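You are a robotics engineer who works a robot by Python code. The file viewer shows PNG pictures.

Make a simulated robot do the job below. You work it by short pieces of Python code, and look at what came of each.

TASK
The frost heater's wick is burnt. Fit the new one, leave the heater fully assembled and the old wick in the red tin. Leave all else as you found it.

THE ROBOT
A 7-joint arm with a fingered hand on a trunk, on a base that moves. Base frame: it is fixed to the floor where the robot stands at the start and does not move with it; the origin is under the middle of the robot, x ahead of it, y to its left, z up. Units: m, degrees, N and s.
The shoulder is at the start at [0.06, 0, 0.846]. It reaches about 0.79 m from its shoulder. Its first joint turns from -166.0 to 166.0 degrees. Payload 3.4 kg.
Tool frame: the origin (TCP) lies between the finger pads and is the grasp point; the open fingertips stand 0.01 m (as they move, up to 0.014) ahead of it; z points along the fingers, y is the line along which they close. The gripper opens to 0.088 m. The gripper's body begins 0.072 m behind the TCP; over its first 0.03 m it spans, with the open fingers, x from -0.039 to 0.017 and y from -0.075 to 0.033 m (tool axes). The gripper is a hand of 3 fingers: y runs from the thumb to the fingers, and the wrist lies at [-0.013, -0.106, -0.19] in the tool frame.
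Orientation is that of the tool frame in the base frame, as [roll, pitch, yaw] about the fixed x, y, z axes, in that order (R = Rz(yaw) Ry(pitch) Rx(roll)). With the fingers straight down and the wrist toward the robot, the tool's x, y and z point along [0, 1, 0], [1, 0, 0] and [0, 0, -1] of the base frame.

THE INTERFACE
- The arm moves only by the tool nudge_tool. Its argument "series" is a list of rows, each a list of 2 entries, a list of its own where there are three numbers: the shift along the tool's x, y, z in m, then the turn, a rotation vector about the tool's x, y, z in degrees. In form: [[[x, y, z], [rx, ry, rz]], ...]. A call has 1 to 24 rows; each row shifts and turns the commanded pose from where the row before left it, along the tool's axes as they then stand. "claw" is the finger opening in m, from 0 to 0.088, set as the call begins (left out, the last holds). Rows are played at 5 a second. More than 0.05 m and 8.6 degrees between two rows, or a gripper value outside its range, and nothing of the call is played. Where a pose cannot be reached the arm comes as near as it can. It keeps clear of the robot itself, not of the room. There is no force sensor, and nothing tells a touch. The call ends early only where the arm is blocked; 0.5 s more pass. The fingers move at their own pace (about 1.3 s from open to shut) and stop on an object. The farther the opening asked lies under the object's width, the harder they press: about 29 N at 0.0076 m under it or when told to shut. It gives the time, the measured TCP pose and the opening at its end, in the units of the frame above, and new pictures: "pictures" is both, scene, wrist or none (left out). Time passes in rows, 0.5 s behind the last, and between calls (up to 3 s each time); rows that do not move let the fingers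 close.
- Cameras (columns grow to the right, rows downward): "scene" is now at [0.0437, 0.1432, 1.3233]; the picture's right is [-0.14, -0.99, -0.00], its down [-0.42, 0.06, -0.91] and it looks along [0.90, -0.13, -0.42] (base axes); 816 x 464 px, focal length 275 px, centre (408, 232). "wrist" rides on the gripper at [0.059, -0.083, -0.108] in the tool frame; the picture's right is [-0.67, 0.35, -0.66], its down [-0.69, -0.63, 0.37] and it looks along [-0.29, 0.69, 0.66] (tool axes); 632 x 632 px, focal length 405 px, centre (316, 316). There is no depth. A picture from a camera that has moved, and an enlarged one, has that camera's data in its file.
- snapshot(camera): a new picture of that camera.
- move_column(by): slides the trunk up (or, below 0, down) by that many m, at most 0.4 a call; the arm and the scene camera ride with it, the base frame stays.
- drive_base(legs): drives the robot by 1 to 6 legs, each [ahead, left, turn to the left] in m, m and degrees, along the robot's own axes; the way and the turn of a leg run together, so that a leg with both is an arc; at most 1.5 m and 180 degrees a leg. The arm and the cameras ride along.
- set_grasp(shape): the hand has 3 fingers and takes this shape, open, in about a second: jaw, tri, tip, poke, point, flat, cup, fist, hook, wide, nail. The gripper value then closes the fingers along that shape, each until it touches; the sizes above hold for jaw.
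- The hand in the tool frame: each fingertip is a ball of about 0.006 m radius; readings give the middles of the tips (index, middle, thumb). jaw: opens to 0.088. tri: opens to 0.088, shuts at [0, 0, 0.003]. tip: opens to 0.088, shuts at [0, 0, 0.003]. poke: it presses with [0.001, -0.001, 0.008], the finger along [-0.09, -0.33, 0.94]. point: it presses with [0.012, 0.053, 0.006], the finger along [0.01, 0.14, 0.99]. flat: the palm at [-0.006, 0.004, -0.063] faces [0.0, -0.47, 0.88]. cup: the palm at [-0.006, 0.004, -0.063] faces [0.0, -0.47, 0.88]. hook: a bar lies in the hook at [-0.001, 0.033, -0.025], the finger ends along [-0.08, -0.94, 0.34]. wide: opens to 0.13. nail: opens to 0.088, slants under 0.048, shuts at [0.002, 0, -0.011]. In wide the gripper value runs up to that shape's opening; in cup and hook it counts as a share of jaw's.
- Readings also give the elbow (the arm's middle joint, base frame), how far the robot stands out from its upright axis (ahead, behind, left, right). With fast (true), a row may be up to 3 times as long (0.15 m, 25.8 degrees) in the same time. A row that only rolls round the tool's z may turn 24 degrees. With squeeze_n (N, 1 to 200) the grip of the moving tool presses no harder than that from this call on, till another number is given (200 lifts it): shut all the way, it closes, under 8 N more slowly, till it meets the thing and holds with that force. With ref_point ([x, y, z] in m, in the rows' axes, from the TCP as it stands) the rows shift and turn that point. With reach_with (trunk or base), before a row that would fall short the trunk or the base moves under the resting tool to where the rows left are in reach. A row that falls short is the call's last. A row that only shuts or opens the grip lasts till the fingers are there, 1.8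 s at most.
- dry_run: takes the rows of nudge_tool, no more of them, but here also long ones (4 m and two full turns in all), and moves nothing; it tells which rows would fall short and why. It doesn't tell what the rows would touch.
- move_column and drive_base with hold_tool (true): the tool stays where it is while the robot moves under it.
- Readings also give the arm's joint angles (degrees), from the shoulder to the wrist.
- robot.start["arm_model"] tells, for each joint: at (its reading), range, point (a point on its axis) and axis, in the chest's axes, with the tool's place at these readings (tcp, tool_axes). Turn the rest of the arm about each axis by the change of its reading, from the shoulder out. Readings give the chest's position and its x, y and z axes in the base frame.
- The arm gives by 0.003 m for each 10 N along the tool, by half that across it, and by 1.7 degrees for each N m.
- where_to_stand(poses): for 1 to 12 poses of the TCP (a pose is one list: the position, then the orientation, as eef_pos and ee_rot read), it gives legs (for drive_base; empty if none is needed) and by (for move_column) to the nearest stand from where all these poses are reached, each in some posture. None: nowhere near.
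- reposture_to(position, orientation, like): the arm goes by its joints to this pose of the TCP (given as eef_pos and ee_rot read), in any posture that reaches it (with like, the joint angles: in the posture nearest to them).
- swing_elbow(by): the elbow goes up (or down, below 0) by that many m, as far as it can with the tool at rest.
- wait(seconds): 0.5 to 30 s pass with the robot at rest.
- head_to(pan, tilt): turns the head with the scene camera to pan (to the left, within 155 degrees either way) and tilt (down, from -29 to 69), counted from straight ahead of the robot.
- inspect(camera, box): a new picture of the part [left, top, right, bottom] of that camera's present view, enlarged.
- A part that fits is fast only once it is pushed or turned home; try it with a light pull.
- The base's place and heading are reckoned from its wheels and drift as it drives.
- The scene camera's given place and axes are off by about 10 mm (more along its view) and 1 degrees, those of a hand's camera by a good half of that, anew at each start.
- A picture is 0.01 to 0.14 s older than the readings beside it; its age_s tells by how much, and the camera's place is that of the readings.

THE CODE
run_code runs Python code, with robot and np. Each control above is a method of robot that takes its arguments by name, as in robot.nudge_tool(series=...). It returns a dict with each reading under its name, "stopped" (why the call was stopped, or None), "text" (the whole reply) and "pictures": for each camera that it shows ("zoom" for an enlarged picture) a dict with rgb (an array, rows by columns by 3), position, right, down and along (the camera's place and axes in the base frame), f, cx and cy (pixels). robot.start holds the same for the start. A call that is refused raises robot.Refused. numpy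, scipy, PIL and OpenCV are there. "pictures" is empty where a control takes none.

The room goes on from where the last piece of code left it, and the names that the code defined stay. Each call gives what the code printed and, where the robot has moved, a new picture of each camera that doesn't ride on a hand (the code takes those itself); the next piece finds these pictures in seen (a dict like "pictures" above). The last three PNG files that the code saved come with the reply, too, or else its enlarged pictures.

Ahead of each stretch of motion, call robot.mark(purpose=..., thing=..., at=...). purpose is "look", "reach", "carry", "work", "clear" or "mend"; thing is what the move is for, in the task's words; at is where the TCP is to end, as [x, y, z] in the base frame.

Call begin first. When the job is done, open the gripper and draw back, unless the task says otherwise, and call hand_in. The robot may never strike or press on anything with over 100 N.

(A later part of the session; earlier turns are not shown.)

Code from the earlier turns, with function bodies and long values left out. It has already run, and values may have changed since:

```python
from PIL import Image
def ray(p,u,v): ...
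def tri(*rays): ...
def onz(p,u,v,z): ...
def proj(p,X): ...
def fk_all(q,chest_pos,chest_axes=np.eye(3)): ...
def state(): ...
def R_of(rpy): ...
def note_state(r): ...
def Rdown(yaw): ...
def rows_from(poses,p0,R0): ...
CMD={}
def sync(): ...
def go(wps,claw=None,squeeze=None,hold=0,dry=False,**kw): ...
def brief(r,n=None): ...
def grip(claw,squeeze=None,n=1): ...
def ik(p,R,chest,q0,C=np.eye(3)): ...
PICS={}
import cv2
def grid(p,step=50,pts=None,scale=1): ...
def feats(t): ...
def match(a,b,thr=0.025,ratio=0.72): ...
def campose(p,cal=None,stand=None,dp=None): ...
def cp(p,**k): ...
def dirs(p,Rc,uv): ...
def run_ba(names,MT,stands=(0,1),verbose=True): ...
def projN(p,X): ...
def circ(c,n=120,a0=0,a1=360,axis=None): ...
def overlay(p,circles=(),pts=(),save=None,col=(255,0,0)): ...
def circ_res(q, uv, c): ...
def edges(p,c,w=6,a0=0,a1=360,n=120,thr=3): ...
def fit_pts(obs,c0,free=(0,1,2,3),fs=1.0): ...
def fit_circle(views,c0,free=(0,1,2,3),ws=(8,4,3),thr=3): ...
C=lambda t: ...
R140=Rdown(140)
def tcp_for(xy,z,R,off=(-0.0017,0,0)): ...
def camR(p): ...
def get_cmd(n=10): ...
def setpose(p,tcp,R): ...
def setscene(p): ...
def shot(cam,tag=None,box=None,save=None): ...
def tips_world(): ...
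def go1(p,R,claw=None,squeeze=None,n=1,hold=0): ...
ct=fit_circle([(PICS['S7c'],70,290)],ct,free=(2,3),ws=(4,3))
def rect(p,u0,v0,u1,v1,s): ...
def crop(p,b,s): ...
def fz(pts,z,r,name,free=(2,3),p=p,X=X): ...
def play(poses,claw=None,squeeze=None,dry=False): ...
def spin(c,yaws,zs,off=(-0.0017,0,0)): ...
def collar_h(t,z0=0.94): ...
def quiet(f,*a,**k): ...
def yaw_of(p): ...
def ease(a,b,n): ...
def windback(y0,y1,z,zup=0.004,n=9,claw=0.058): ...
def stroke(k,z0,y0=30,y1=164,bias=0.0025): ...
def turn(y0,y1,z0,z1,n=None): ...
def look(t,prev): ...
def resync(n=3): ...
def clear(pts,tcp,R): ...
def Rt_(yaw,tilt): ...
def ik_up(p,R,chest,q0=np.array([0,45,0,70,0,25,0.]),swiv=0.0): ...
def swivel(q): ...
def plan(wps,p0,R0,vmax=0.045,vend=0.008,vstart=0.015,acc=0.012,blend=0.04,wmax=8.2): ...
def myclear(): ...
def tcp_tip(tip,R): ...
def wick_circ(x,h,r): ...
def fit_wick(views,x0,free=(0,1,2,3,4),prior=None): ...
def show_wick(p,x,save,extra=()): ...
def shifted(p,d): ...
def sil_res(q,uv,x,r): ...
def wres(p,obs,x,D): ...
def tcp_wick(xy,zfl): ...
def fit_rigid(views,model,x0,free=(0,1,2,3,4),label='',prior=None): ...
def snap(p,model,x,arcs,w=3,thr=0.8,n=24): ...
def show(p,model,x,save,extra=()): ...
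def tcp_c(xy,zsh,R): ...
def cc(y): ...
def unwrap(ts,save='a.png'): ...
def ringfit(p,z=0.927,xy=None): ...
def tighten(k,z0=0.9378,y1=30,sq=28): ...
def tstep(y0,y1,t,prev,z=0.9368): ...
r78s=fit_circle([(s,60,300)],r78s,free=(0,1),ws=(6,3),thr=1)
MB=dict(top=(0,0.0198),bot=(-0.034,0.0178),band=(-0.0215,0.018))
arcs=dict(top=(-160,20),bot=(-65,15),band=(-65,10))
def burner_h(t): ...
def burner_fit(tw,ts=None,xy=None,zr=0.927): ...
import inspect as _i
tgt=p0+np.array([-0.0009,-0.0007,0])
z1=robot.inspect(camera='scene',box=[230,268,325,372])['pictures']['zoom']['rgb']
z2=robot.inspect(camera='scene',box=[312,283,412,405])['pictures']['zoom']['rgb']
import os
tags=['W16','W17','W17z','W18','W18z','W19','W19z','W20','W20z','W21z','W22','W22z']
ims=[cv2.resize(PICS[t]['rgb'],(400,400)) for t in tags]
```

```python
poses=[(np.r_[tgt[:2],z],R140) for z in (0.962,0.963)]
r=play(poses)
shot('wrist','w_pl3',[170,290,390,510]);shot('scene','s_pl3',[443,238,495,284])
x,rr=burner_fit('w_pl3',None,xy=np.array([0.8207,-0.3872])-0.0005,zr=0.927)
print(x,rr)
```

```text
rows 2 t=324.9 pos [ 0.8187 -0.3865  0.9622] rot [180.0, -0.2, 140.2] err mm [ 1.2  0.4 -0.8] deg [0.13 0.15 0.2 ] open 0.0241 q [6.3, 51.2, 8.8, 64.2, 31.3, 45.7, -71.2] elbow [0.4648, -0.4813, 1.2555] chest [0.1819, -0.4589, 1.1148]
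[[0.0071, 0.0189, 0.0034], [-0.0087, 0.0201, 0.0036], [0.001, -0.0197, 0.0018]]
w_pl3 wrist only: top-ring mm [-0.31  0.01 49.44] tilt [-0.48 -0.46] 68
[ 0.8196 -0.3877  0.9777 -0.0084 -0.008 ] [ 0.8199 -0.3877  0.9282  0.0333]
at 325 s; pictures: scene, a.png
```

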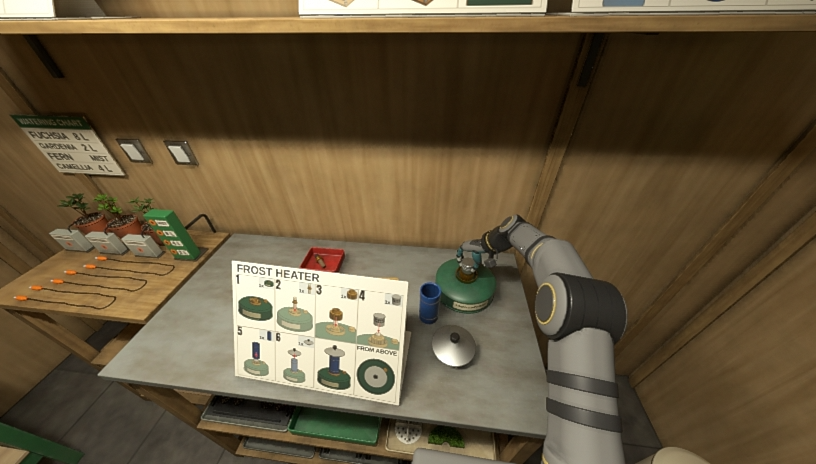

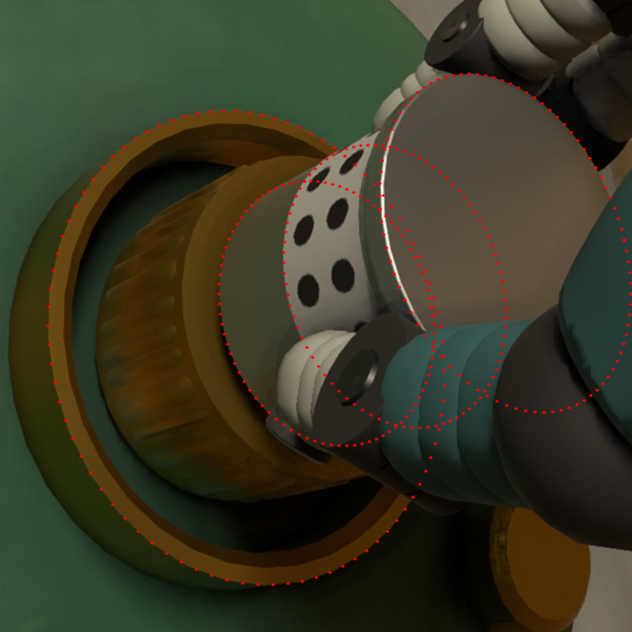

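```python
def in_tool(tag,x0):
    p=PICS[tag];x=np.array(x0,float)
    x=quiet(fit_rigid,[(p,snap(p,MB,x,arcs,w=8),1)],MB,x,free=(0,1,2))
    for w in (4,3): x=quiet(fit_rigid,[(p,snap(p,MB,x,arcs,w=w),1)],MB,x)
    t=p['R'].T@(x[:3]-p['tcp']);print(tag,'top in tool mm',np.round(t*1000,2),'tilt',np.round(np.degrees(x[3:]),2));return x
for t in ['W18z','W19z','W20z']:
    p=PICS[t];in_tool(t,np.r_[p['tcp']+p['R']@np.array([-0.001,0,-0.013]),0,0])
for t in ['W79z','W80z','W81z','W82z','w_pr2','w_pl2','w_pl3']:
    p=PICS[t];print(np.round(p['tcp'],4),np.round(p['tips'],4).tolist());in_tool(t,np.r_[p['tcp']+p['R']@np.array([-0.002,0,-0.014]),0,0])
a=PICS['W18z']['rgb'].astype(float);b=PICS['W19z']['rgb'].astype(float)
Image.fromarray(np.dstack([a.mean(2),b.mean(2),b.mean(2)]).clip(0,255).astype(np.uint8)).save('a.png')
```

```text
W18z top in tool mm [ -1.     0.09 -12.93] tilt [-0.64 -0.46]
W19z top in tool mm [ -1.56  -0.22 -12.53] tilt [0.01 0.24]
W20z top in tool mm [ -1.33  -0.59 -13.13] tilt [-0.46 -0.08]
[ 0.8197 -0.3858  0.9609] [[0.0047, 0.0202, 0.0035], [-0.0094, 0.0207, 0.004], [-0.0007, -0.0215, 0.0023]]
W79z top in tool mm [ -1.3    0.12 -13.75] tilt [ 0.24 -0.48]
[ 0.8201 -0.3858  0.9539] [[0.0046, 0.019, 0.0026], [-0.0096, 0.0204, 0.0028], [0.0005, -0.0199, 0.0022]]
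W80z top in tool mm [ -1.87   0.18 -14.17] tilt [ 0.22 -0.34]
[ 0.8193 -0.3862  0.9614] [[0.0046, 0.019, 0.0026], [-0.0096, 0.0204, 0.0028], [-0.0002, -0.0201, 0.0031]]
W81z top in tool mm [ -2.17   0.08 -13.64] tilt [0.94 0.35]
[ 0.8184 -0.3862  0.9754] [[0.007, 0.0193, 0.0028], [-0.009, 0.0207, 0.0031], [-0.003, -0.0205, 0.0021]]
W82z top in tool mm [ -2.47   0.64 -13.82] tilt [0.34 0.2 ]
[ 0.8175 -0.3869  0.9515] [[0.0053, 0.0196, 0.0024], [-0.0093, 0.0201, 0.0017], [0.0014, -0.0202, 0.0019]]
w_pr2 top in tool mm [ -1.46  -0.07 -16.13] tilt [ 0.31 -0.7 ]
[ 0.8175 -0.3869  0.9605] [[0.0071, 0.0189, 0.0034], [-0.0087, 0.0201, 0.0036], [0.001, -0.0197, 0.0018]]
w_pl2 top in tool mm [ -2.13   0.64 -14.66] tilt [-0.43 -0.38]
[ 0.8175 -0.3869  0.963 ] [[0.0071, 0.0189, 0.0034], [-0.0087, 0.0201, 0.0036], [0.001, -0.0197, 0.0018]]
w_pl3 top in tool mm [ -2.16   0.62 -14.7 ] tilt [-0.45 -0.45]
at 325 s; pictures: a.png
```

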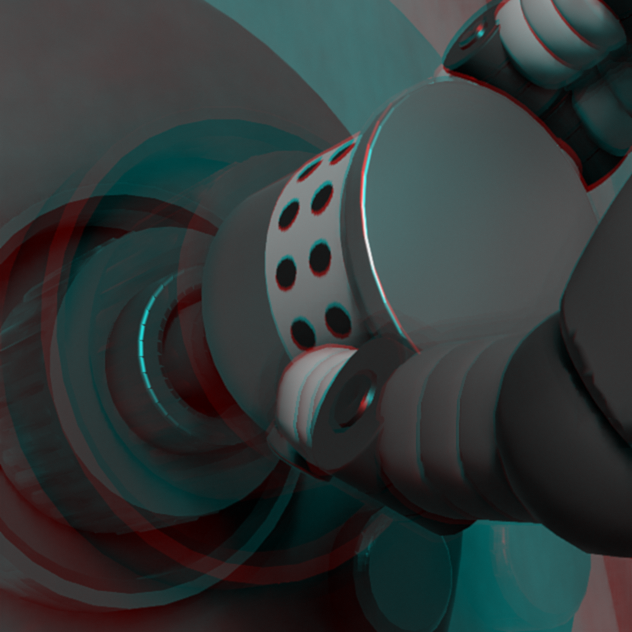

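```python
for t in ['W5z','W6z','W7','W10z','W11','W12','W13','W14','W15','W40z','W41z','W42z','W43z','W44z','W55z','W56z','W57z','W58z','W59z','W60z','W61z','W62z','W63z']:
    p=PICS[t];print(t,np.round(p['tcp'],4),np.round(p['tips'],4).tolist(), 'rawdz',round(float((p['raw'][0][2]-p['position'][2])*1000),1))
tags=['W41z','W42z','W43z','W44z','W56z','W57z','W58z','W59z','W60z','W61z','W62z','W63z']
ims=[cv2.resize(PICS[t]['rgb'],(400,400)) for t in tags]
for im,t in zip(ims,tags): cv2.putText(im,t,(5,25),0,0.8,(255,255,0),2)
Image.fromarray(np.vstack([np.hstack(ims[i:i+4]) for i in (0,4,8)])).save('a.png')
```

```text
Traceback (most recent call last):
  File "code134", line 2, in <module>
    p=PICS[t];print(t,np.round(p['tcp'],4),np.round(p['tips'],4).tolist(), 'rawdz',round(float((p['raw'][0][2]-p['position'][2])*1000),1))
                                                    ~^^^^^^^^
KeyError: 'tips'
at 325 s; pictures: none, as the robot has not moved
```

```python
for t in ['W5z','W6z','W7','W10z','W11','W12','W13','W14','W15','W40z','W41z','W42z','W43z','W44z','W55z','W56z','W57z','W58z','W59z','W60z','W61z','W62z','W63z']:
    p=PICS[t];print(t,np.round(p['tcp'],4),np.round(p.get('tips',np.zeros(1)),4).tolist(), 'rawdz',round(float((p['raw'][0][2]-p['position'][2])*1000),1))
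tags=['W41z','W42z','W43z','W44z','W56z','W57z','W58z','W59z','W60z','W61z','W62z','W63z']
ims=[cv2.resize(PICS[t]['rgb'],(400,400)) for t in tags]
for im,t in zip(ims,tags): cv2.putText(im,t,(5,25),0,0.8,(255,255,0),2)
Image.fromarray(np.vstack([np.hstack(ims[i:i+4]) for i in (0,4,8)])).save('a.png')
```

```text
W5z [ 0.8213 -0.383   1.0873] [0.0] rawdz 0.5
W6z [ 0.8222 -0.3846  1.0883] [[0.0056, 0.0141, 0.0043], [-0.0087, 0.0142, 0.0039], [0.0001, -0.0189, 0.003]] rawdz -1.4
W7 [ 0.8222 -0.3846  1.1283] [[0.0052, 0.0121, 0.0024], [-0.0092, 0.0145, 0.0036], [-0.0006, -0.0149, 0.0025]] rawdz -1.3
W10z [ 0.8225 -0.3847  1.052 ] [[0.0049, 0.0464, 0.0042], [-0.0084, 0.047, 0.0032], [0.0006, -0.0483, 0.0027]] rawdz 0.1
W11 [ 0.8215 -0.3842  1.021 ] [[0.0051, 0.0308, 0.0027], [-0.0091, 0.032, 0.0031], [0.0008, -0.0318, 0.0034]] rawdz 0.6
W12 [ 0.8215 -0.3842  1.109 ] [[0.0051, 0.0308, 0.0027], [-0.0082, 0.0311, 0.0031], [0.0, -0.0311, 0.0019]] rawdz -0.5
W13 [ 0.8219 -0.3844  1.011 ] [[0.0051, 0.0309, 0.0037], [-0.0092, 0.0315, 0.0029], [-0.0004, -0.031, 0.0031]] rawdz -0.6
W14 [ 0.8219 -0.3844  1.031 ] [[0.0051, 0.0309, 0.0037], [-0.0103, 0.0306, 0.0032], [-0.0004, -0.031, 0.0031]] rawdz -0.5
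W15 [ 0.705  -0.278   0.9485] [[0.0057, 0.031, 0.0029], [-0.0103, 0.0306, 0.0032], [-0.0016, -0.0309, 0.0025]] rawdz 0.1
W40z [ 0.8213 -0.3848  0.9877] [[0.0041, 0.0239, 0.0023], [-0.0093, 0.0237, 0.0046], [-0.0011, -0.0246, 0.0013]] rawdz -0.0
W41z [ 0.69   -0.515   0.8688] [[0.0041, 0.0239, 0.0023], [-0.0093, 0.0237, 0.0046], [-0.0011, -0.0246, 0.0013]] rawdz 2.6
W42z [ 0.6901 -0.5151  0.8709] [[0.0044, 0.0356, 0.0038], [-0.0095, 0.0356, 0.0037], [-0.0002, -0.0359, 0.0033]] rawdz 0.4
W43z [ 0.8207 -0.3846  0.974 ] [[0.0044, 0.0356, 0.0038], [-0.0095, 0.0356, 0.0037], [-0.0002, -0.0359, 0.0033]] rawdz 0.2
W44z [ 0.8212 -0.3854  0.9415] [[0.0045, 0.0251, 0.0039], [-0.0099, 0.0263, 0.0033], [-0.0002, -0.0265, 0.0022]] rawdz 1.1
W55z [ 0.7564 -0.1199  0.934 ] [[0.0055, 0.0264, 0.0024], [-0.0102, 0.0269, 0.0038], [0.0002, -0.0284, 0.0032]] rawdz 0.0
W56z [ 0.7567 -0.1202  0.9015] [[0.0055, 0.0264, 0.0024], [-0.0102, 0.0269, 0.0038], [0.0002, -0.0284, 0.0032]] rawdz 0.1
W57z [ 0.7567 -0.1202  0.9015] [[0.0048, 0.0102, 0.0024], [-0.0091, 0.0138, 0.004], [0.0001, -0.0125, 0.0016]] rawdz 0.2
W58z [ 0.7567 -0.1202  0.9435] [[0.0048, 0.0102, 0.0024], [-0.0091, 0.0138, 0.004], [0.0001, -0.0125, 0.0016]] rawdz -0.7
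W59z [ 0.8199 -0.3862  0.9915] [[0.0045, 0.0094, 0.0027], [-0.0091, 0.0138, 0.004], [0.0001, -0.0125, 0.0016]] rawdz -0.3
W60z [ 0.8204 -0.3851  0.9755] [[0.0045, 0.0094, 0.0027], [-0.0098, 0.0137, 0.0038], [0.0001, -0.0125, 0.0016]] rawdz 1.2
W61z [ 0.82   -0.3837  0.9555] [[0.0051, 0.0069, 0.0017], [-0.0096, 0.0121, 0.0031], [0.0005, -0.0129, 0.0022]] rawdz -0.5
W62z [ 0.8195 -0.383   0.935 ] [[0.0049, 0.0071, 0.0017], [-0.0097, 0.0111, 0.002], [0.0005, -0.0129, 0.0022]] rawdz 3.3
W63z [ 0.8197 -0.3863  0.9735] [[0.0046, 0.0363, 0.0038], [-0.0102, 0.0349, 0.0028], [-0.0002, -0.0366, 0.0033]] rawdz -0.4
at 325 s; pictures: a.png
```

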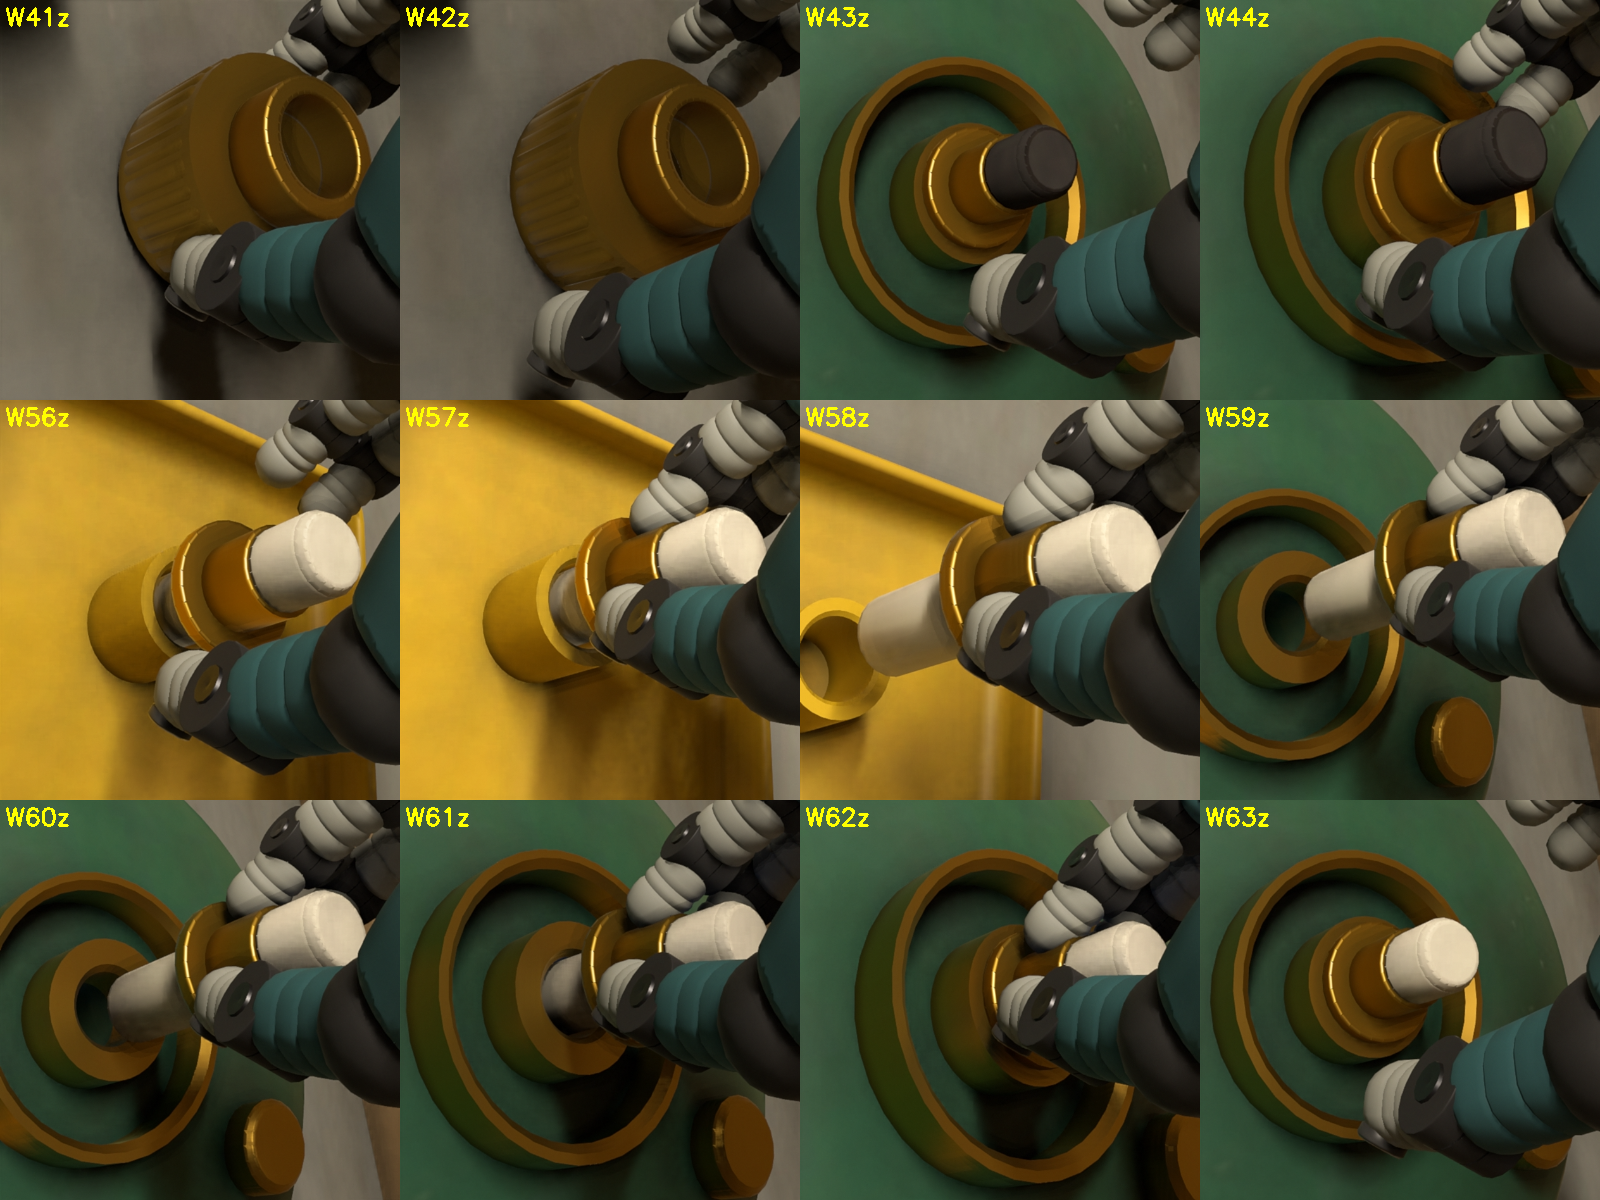

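```python
t2=np.array([0.8180,-0.3869])
robot.mark(purpose="work",thing="burner",at=[0.818,-0.3869,0.947])
poses=[(np.r_[t2,z],R140) for z in (0.969,0.976,0.979,0.976,0.970,0.964,0.959,0.955,0.951,0.948,0.947,0.947)]
r=play(poses)
shot('wrist','w_pr3',[170,290,390,510]);shot('scene','s_pr3',[443,238,495,284])
x,rr=burner_fit('w_pr3',None,xy=np.array([0.8198,-0.388]),zr=0.918)
print(x,rr, np.round(R140.T@(x[:3]-CMD['p'])*1000,2))
```

```text
rows 12 t=327.4 pos [ 0.8186 -0.3864  0.9567] rot [179.7, 0.2, 140.0] err mm [0.6 0.5 9.7] deg [ 0.1  -0.35  0.  ] open 0.0241 q [6.8, 51.9, 9.5, 64.5, 31.5, 44.5, -72.0] elbow [0.4651, -0.4848, 1.2514] chest [0.1808, -0.4585, 1.1153]
[[0.0072, 0.0176, 0.0029], [-0.0094, 0.0205, 0.0023], [0.001, -0.0197, 0.0018]]
w_pr3 wrist only: top-ring mm [-0.04 -0.57 46.34] tilt [ 0.16 -0.45] 65
[ 0.8206 -0.3883  0.9637  0.0027 -0.0078] [ 0.8206 -0.3877  0.9173  0.0333] [ -2.86   0.57 -16.69]
at 327 s; pictures: scene, a.png
```

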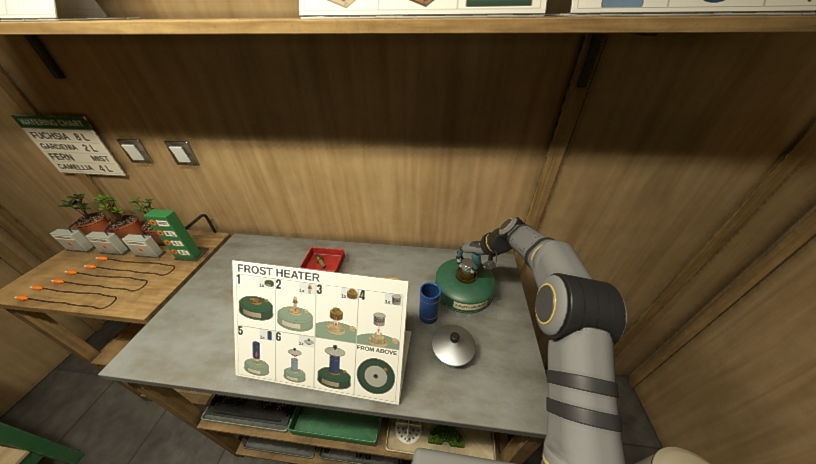

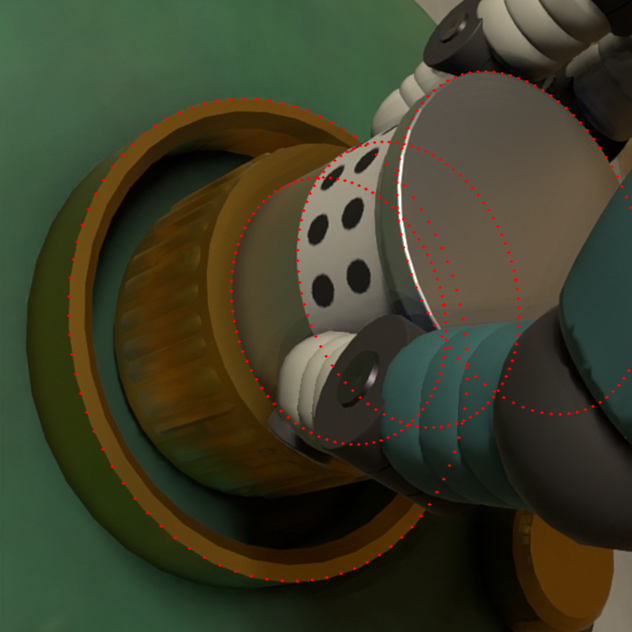

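```python
poses=[(np.r_[t2,z],R140) for z in (0.952,0.956)]
r=play(poses)
s=shot('scene','S90',[395,245,505,372-45]);
s=shot('scene','S90c',[385,275,480,329])
sr=shot('scene','S90r',[443,238,495,284])
rs=fit_circle([(sr,60,300)],[*r78s[:3],0.0333],free=(0,1),ws=(8,4,3),thr=1)
print(r78s, ct)
c0=[0.7055+rs[0]-0.8207,-0.2805+rs[1]+0.3872,0.969+rs[2]-0.927,0.0288]
overlay(s,[c0,[c0[0],c0[1],c0[2]-0.119,0.0288]],save='a.png')
```

```text
rows 2 t=328.2 pos [ 0.8176 -0.3853  0.9569] rot [-179.9, -0.2, 140.2] err mm [-0.4  1.6  0.9] deg [0.05 0.22 0.2 ] open 0.0241 q [5.4, 51.7, 7.1, 64.0, 33.2, 45.8, -72.3] elbow [0.4652, -0.4796, 1.252] chest [0.1817, -0.4591, 1.1141]
[[0.0029, 0.0196, 0.0033], [-0.0089, 0.0201, 0.0026], [0.0007, -0.02, 0.0028]]
circle [ 0.8234 -0.3879  0.9262  0.0333] med px 0.83 84
[ 0.8212 -0.3869  0.9262  0.0333] [ 0.8235 -0.3857  1.0336  0.029 ]
at 328 s; pictures: scene, a.png
```

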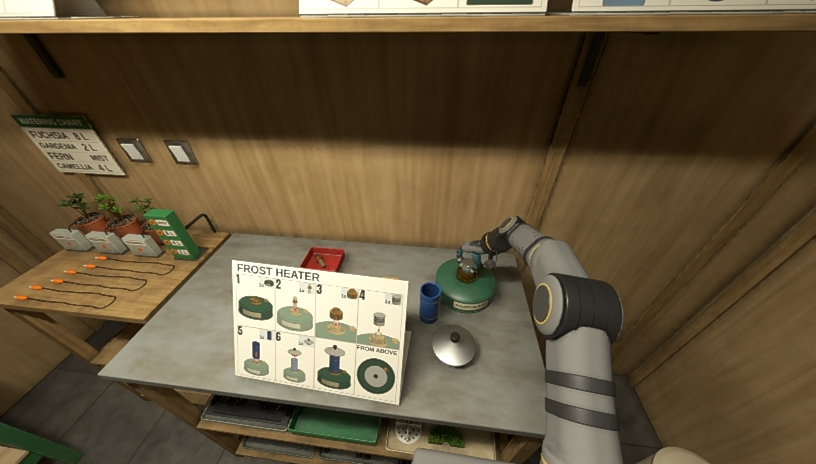

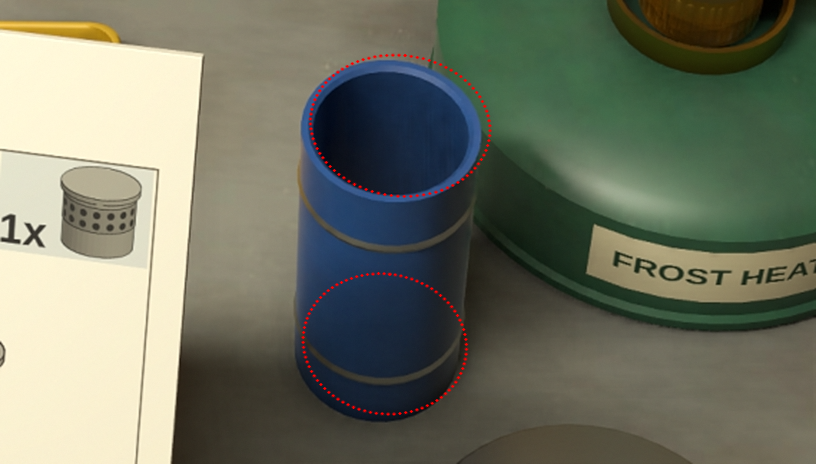

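```python
c1=fit_circle([s],[c0[0]-0.002,c0[1]+0.003,c0[2],0.0288],free=(0,1),ws=(6,4,3),thr=2)
overlay(s,[c1,[c1[0],c1[1],c1[2]-0.119,0.0288]],save='a.png')
ch=np.array([c1[0]-rs[0]+0.8207,c1[1]-rs[1]-0.3872]);print(ch)
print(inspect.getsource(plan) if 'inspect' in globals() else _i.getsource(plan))
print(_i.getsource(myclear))
```

```text
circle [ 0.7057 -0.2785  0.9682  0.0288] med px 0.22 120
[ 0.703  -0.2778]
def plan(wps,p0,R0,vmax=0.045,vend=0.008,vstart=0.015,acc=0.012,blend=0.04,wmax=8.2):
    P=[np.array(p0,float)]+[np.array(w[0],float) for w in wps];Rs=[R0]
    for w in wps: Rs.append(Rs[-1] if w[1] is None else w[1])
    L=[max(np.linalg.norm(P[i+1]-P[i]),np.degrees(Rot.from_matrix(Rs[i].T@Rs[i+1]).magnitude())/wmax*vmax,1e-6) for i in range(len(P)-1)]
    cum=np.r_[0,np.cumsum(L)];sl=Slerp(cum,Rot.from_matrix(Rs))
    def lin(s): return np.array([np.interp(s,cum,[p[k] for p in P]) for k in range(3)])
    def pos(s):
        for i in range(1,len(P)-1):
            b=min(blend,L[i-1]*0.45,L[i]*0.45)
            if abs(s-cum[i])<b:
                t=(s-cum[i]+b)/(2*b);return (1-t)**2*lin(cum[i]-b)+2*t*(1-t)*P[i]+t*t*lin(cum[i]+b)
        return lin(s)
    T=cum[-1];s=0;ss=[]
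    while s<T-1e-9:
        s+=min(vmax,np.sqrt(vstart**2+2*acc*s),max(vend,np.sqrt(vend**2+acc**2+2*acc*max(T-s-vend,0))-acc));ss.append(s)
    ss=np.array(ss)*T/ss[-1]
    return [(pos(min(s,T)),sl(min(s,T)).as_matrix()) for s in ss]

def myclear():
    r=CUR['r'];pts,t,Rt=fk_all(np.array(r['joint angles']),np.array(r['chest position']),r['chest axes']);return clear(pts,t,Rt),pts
at 328 s; pictures: a.png
```

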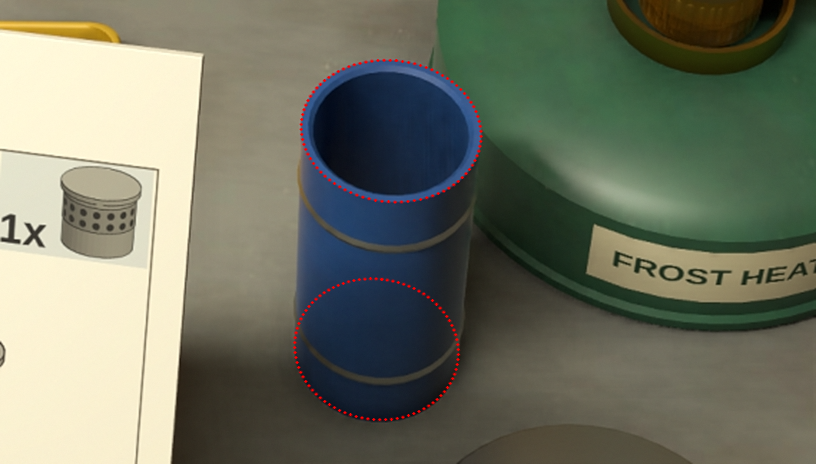

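```python
robot.mark(purpose="clear",thing="burner",at=[0.818,-0.3869,1.0])
r=grip(0.08,20,2)
hv=np.array([0.7048,-0.2788,0.992])
robot.mark(purpose="reach",thing="chimney",at=[0.7048,-0.2788,0.947])
r=go([([0.818,-0.3869,1.012],R140),([0.72,-0.293,1.012],R140),(hv,R140)],blend=0.02)
print(r['fingertips'],myclear()[0])
w=shot('wrist','W91');wz=shot('wrist','W91z',[130,290,390,550]);sb=shot('scene','S91b',[443,238,495,284],save='b.png')
c2=fit_circle([wz],[0.705,-0.279,0.969,0.0288],free=(0,1,2),ws=(10,6,3),thr=2)
overlay(wz,[c2,[c2[0],c2[1],c2[2]-0.119,0.0288]],save='a.png');Image.fromarray(w['rgb']).save('c.png')
```

```text
rows 2 t=330.0 pos [ 0.819  -0.3878  0.9568] rot [-179.8, -0.1, 140.1] err mm [ 1.  -0.9  0.8] deg [-0.09  0.21  0.1 ] open 0.0814 q [5.3, 51.8, 6.9, 63.9, 33.2, 45.8, -72.3] elbow [0.4652, -0.4796, 1.252] chest [0.1814, -0.459, 1.1145]
[[0.0052, 0.0454, 0.0037], [-0.009, 0.0458, 0.0035], [-0.0004, -0.047, 0.0027]]
rows 10 t=332.5 pos [ 0.7046 -0.2773  0.9927] rot [-179.8, 0.0, 140.1] err mm [-0.2  1.5  0.7] deg [-0.15  0.13  0.1 ] open 0.0814 q [-3.4, 26.1, 12.1, 99.8, 35.3, 29.1, -65.1] elbow [0.3832, -0.4483, 1.3342] chest [0.1811, -0.4587, 1.1145]
[[0.0052, 0.0454, 0.0037], [-0.009, 0.0458, 0.0035], [-0.0004, -0.047, 0.0027]] 0.04775794789708946
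circle [ 0.7043 -0.2805  0.9701  0.0288] med px 0.22 90
at 333 s; pictures: scene, b.png, a.png, c.png
```

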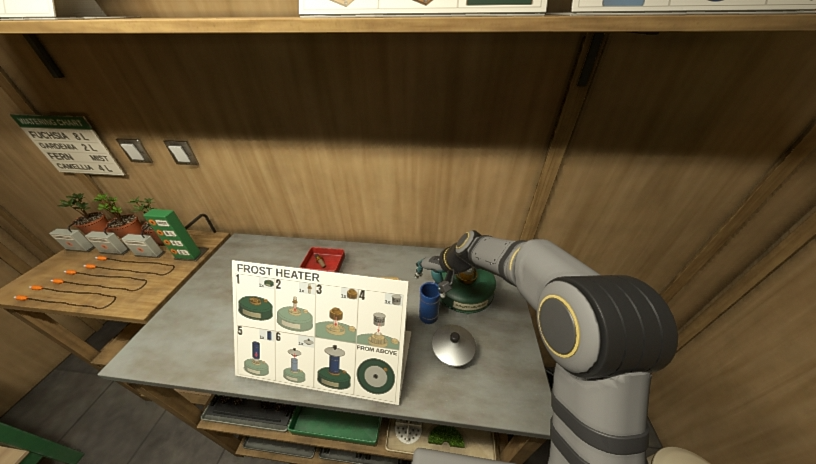

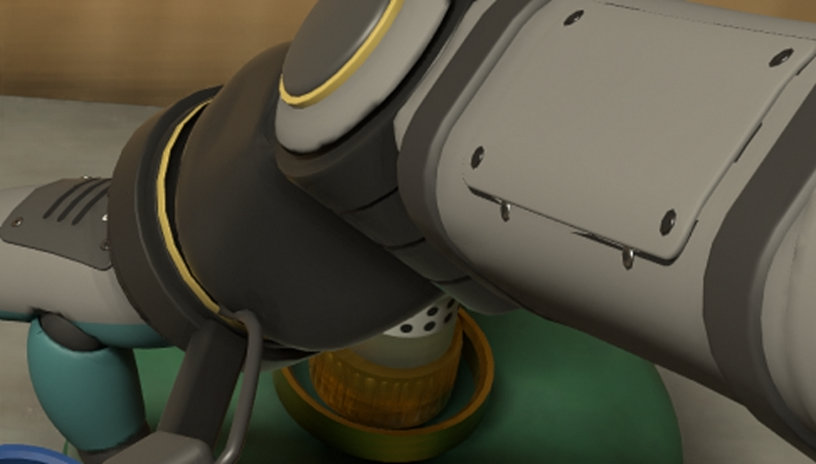

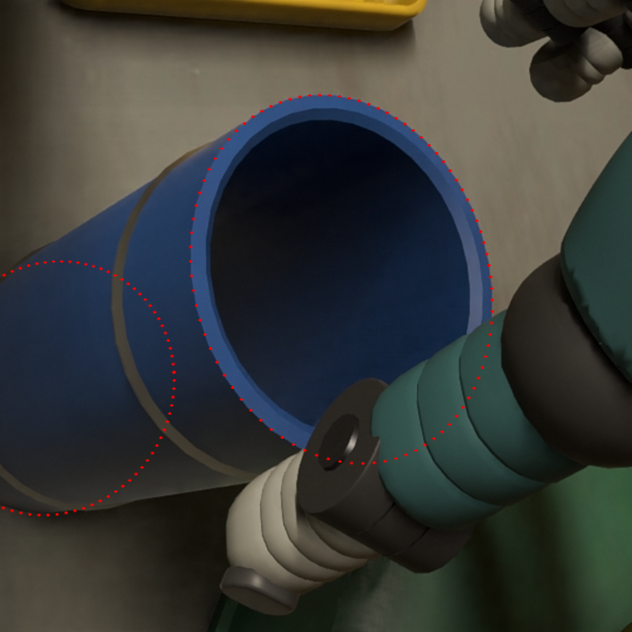

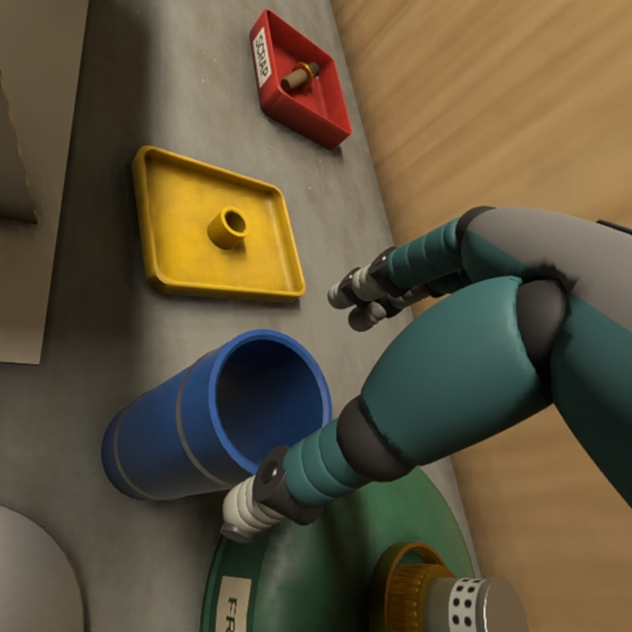

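```python
for t in ['W14','W15']:
    p=PICS[t];c=quiet(fit_circle,[p],np.r_[p['tcp']+p['R']@np.array([-0.001,0,-0.0226]),0.0288],free=(0,1,2),ws=(6,3),thr=2);print(t,np.round(p['R'].T@(c[:3]-p['tcp'])*1000,1))
g=tcp_for(c2[:2],0.9475,R140,off=(-0.0008,0,0))
r=go([(np.r_[g[:2],0.98],R140),(g,R140)],blend=0.008,vstart=0.012)
wz=shot('wrist','W92z',[170,270,420,520])
c3=fit_circle([wz],c2,free=(0,1,2),ws=(10,6,3),thr=2)
print('in tool',np.round(R140.T@(c3[:3]-CMD['p'])*1000,1))
overlay(wz,[c3,[c3[0],c3[1],c3[2]-0.119,0.0288]],save='a.png')
```

```text
W14 [ -0.6   0.1 -23.4]
W15 [ -0.8   0.4 -23.6]
rows 5 t=333.9 pos [ 0.7031 -0.281   0.9494] rot [-179.8, 0.0, 140.1] err mm [-0.6 -1.   1.9] deg [-0.15  0.13  0.1 ] open 0.0814 q [-0.1, 31.3, 15.7, 101.7, 38.8, 23.1, -71.8] elbow [0.4049, -0.4526, 1.3184] chest [0.1812, -0.4587, 1.1145]
circle [ 0.7039 -0.2794  0.9689  0.0288] med px 0.29 70
in tool [  0.2   0.6 -21.4]
at 334 s; pictures: scene, a.png
```

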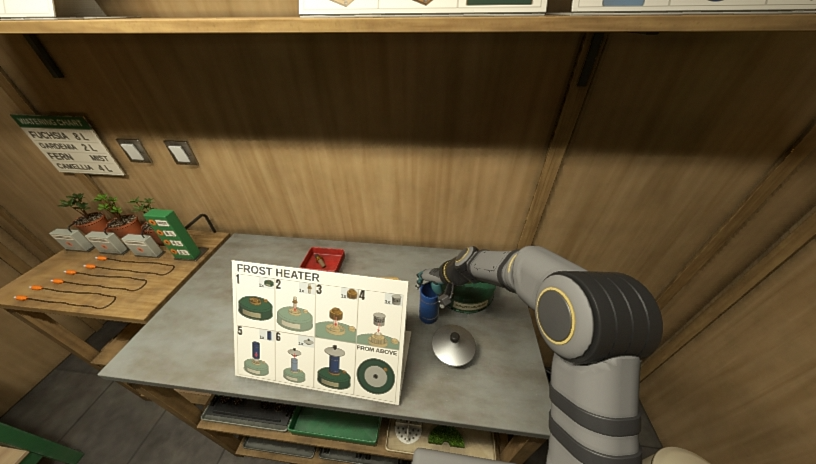

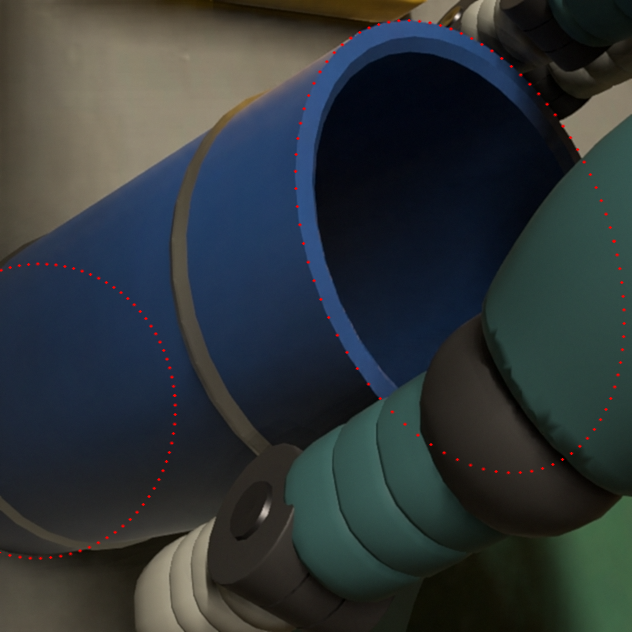

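```python
r=grip(0.040,7,4)
wz=shot('wrist','W93z',[170,270,420,520])
c4=fit_circle([wz],c3,free=(0,1,2),ws=(10,6,3),thr=2)
print('in tool',np.round(R140.T@(c4[:3]-CMD['p'])*1000,1))
overlay(wz,[c4,[c4[0],c4[1],c4[2]-0.119,0.0288]],save='a.png')
```

```text
rows 4 t=335.7 pos [ 0.7031 -0.281   0.9493] rot [-179.8, 0.0, 140.1] err mm [-0.6 -1.   1.8] deg [-0.15  0.13  0.1 ] open 0.0544 q [-0.1, 31.3, 15.7, 101.7, 38.8, 23.1, -71.9] elbow [0.4049, -0.4526, 1.3184] chest [0.1812, -0.4587, 1.1145]
[[0.0057, 0.033, 0.0038], [-0.0097, 0.0327, 0.0037], [-0.0004, -0.03, 0.0032]]
circle [ 0.7039 -0.2797  0.9694  0.0288] med px 0.25 68
in tool [ -0.    0.3 -21.9]
at 336 s; pictures: scene, a.png
```

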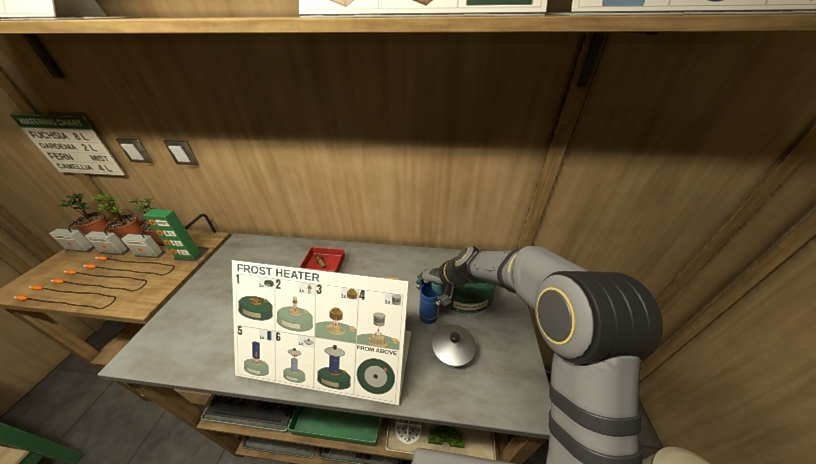

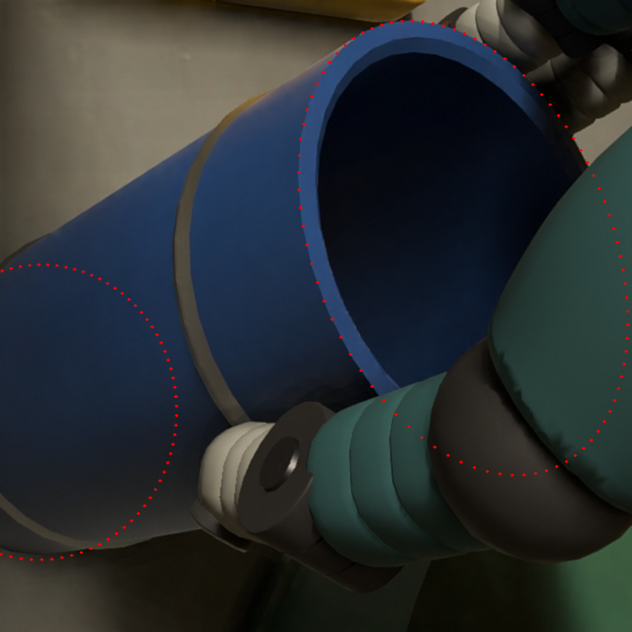

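```python
r=grip(0.0,18,1)
assert 0.046<r['opening']<0.056
HCc=np.array([0.8203,-0.3875])
tg=tcp_for(HCc,1.084,R140,off=(-0.0003,0.0003,0))
robot.mark(purpose="carry",thing="chimney",at=[float(tg[0]),float(tg[1]),1.011])
p0=CMD['p'].copy()
r=go([(np.r_[p0[:2],1.098],R140),(np.r_[tg[:2],1.098],R140),(tg,R140)],blend=0.05,vstart=0.01)
print(r['fingertips'])
w=shot('wrist','W94');wz=shot('wrist','W94z',[50,280,400,630-0]);sz=shot('scene','S94z',[422,243,512,318-24],save='b.png')
c5=fit_circle([wz],np.r_[CMD['p']+R140@np.array([0,0,-0.0219]),0.0288],free=(0,1,2),ws=(10,6,3),thr=2)
print('in tool',np.round(R140.T@(c5[:3]-CMD['p'])*1000,1))
overlay(wz,[c5,[c5[0],c5[1],c5[2]-0.119,0.0288],[*HCc,0.927,0.0333]],save='a.png')
```

```text
rows 1 t=336.5 pos [ 0.7031 -0.281   0.9489] rot [-179.8, 0.0, 140.1] err mm [-0.6 -1.   1.4] deg [-0.15  0.13  0.1 ] open 0.0486 q [0.0, 31.4, 15.7, 101.7, 38.8, 23.1, -71.9] elbow [0.4049, -0.4526, 1.3184] chest [0.1812, -0.4587, 1.1145]
[[0.0046, 0.032, 0.0029], [-0.0101, 0.032, 0.0028], [0.0012, -0.0315, 0.0029]]
rows 13 t=339.5 pos [ 0.8213 -0.3865  1.0867] rot [-179.8, -0.1, 140.1] err mm [1.4 1.  2.7] deg [-0.09  0.21  0.1 ] open 0.0479 q [4.2, 45.4, 6.0, 50.4, 27.0, 62.6, -59.5] elbow [0.4514, -0.4741, 1.2714] chest [0.1816, -0.4589, 1.1145]
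[[0.0046, 0.032, 0.0029], [-0.0101, 0.032, 0.0028], [-0.0001, -0.0308, 0.0028]]
circle [ 0.8209 -0.3877  1.1063  0.0288] med px 0.22 54
in tool [ -0.9   0.5 -22.3]
at 340 s; pictures: scene, b.png, a.png
```

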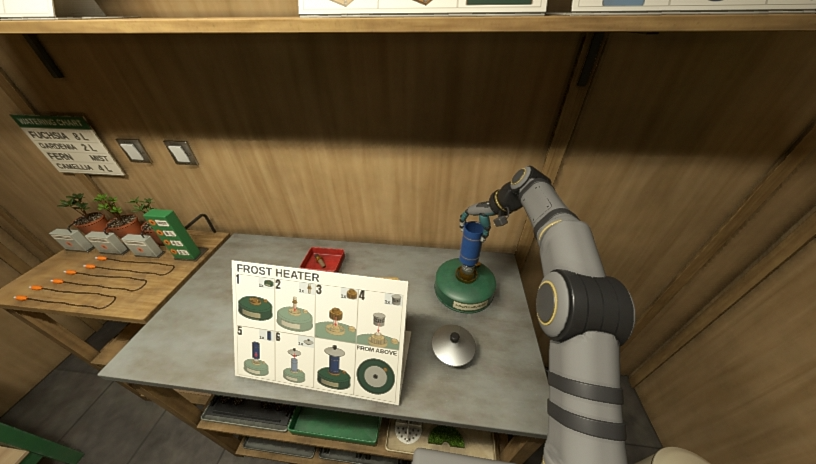

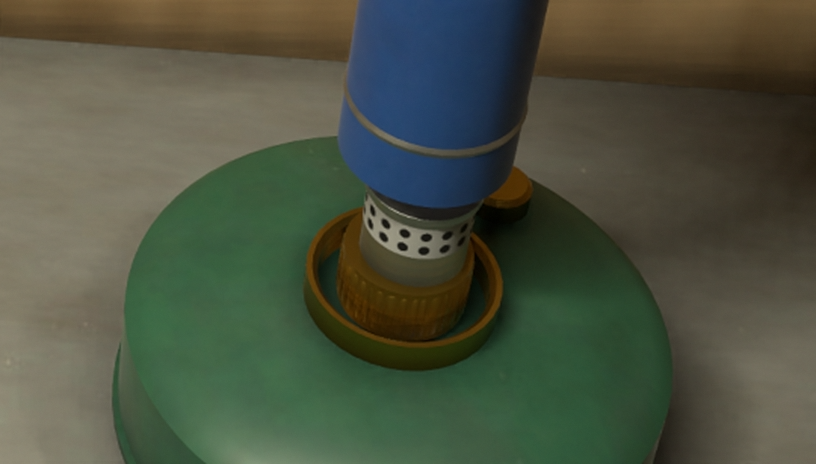

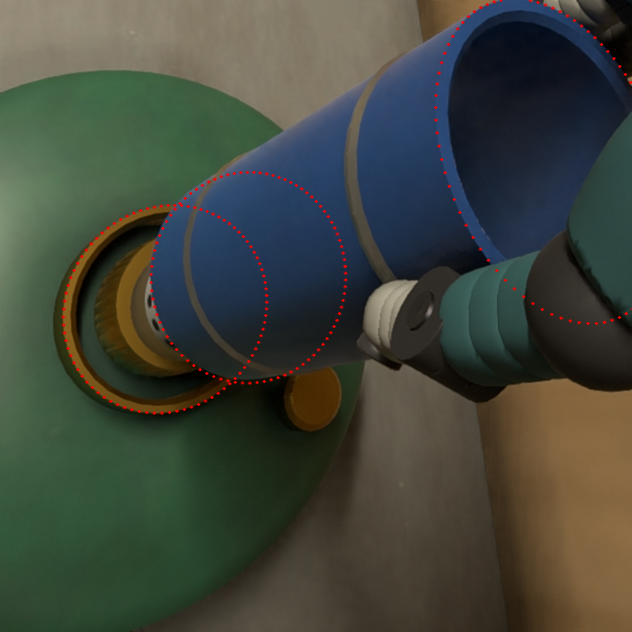

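```python
def chim_fit(tag,zb,boxw,boxs,zr=0.926):
    wz=shot('wrist',tag+'w',boxw);sz=shot('scene',tag+'s',boxs)
    rw=fit_circle([(wz,70,250)],[*HCc,zr,0.0333],free=(0,1),ws=(10,6,3),thr=1.5)
    rw3=fit_circle([(wz,70,250)],rw,free=(0,1,2),ws=(4,3),thr=1.5)
    bw=fit_circle([(wz,110,270)],[c5[0],c5[1],zb,0.0288],free=(0,1),ws=(10,6,3),thr=1.5)
    rs=fit_circle([(sz,80,280)],[*r78s[:3],0.0333],free=(0,1),ws=(10,6,3),thr=1)
    bs=fit_circle([(sz,95,245)],[rs[0],rs[1],zb-zr+rs[2],0.0288],free=(0,1),ws=(12,6,3),thr=1)
    print('wrist bottom-ring',np.round((bw-rw)[:3]*1000,1),'scene',np.round((bs-rs)[:3]*1000,1))
    overlay(wz,[rw,bw],save='a.png');overlay(sz,[rs,bs],save='b.png');return rw,bw,rs,bs
rw,bw,rs,bs=chim_fit('C95',c5[2]-0.119,[70,360,260,550],[440,250,498,283],zr=0.925)
```

```text
circle [ 0.8207 -0.3874  0.925   0.0333] med px 0.25 109
circle [ 0.8206 -0.3874  0.9254  0.0333] med px 0.24 109
circle [ 0.8207 -0.3869  0.9873  0.0288] med px 0.28 114
circle [ 0.823  -0.3881  0.9262  0.0333] med px 0.52 71
circle [ 0.8209 -0.3862  0.9885  0.0288] med px 0.24 120
wrist bottom-ring [ 0.   0.4 62.3] scene [-2.2  1.9 62.3]
at 340 s; pictures: a.png, b.png
```

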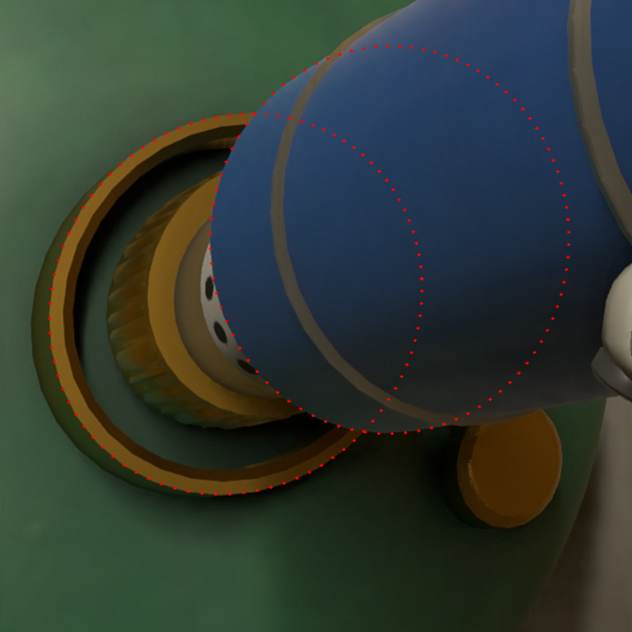

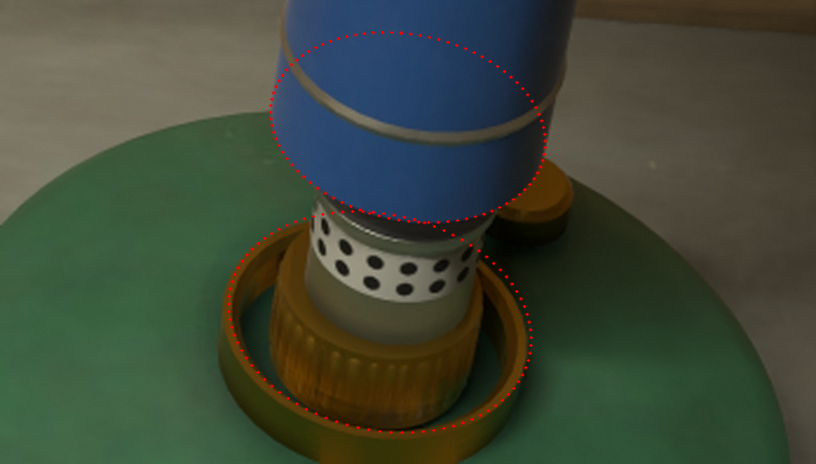

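```python
t3=CMD['p'][:2]+np.array([0,-0.0005])
r=go([(np.r_[t3,1.042],R140)],vstart=0.008,vend=0.006,acc=0.004,vmax=0.014)
rw,bw,rs,bs=chim_fit('C96',CMD['p'][2]+0.0223-0.119,[90,350,280,540],[440,250,498,283],zr=0.9255)
```

```text
rows 6 t=341.1 pos [ 0.8194 -0.386   1.0431] rot [-179.8, -0.1, 140.1] err mm [-0.5  2.   1.1] deg [-0.09  0.21  0.1 ] open 0.0479 q [5.2, 46.2, 7.2, 57.3, 28.2, 55.9, -63.6] elbow [0.4534, -0.4773, 1.2699] chest [0.1815, -0.4589, 1.1145]
circle [ 0.8214 -0.3872  0.9255  0.0333] med px 0.5 104
circle [ 0.821  -0.3875  0.9273  0.0333] med px 0.24 105
circle [ 0.8206 -0.3874  0.9453  0.0288] med px 0.47 113
circle [ 0.8231 -0.3883  0.9262  0.0333] med px 0.81 76
circle [ 0.8191 -0.3865  0.946   0.0288] med px 0.21 120
wrist bottom-ring [-0.8 -0.2 19.8] scene [-4.   1.9 19.8]
at 341 s; pictures: scene, a.png, b.png
```

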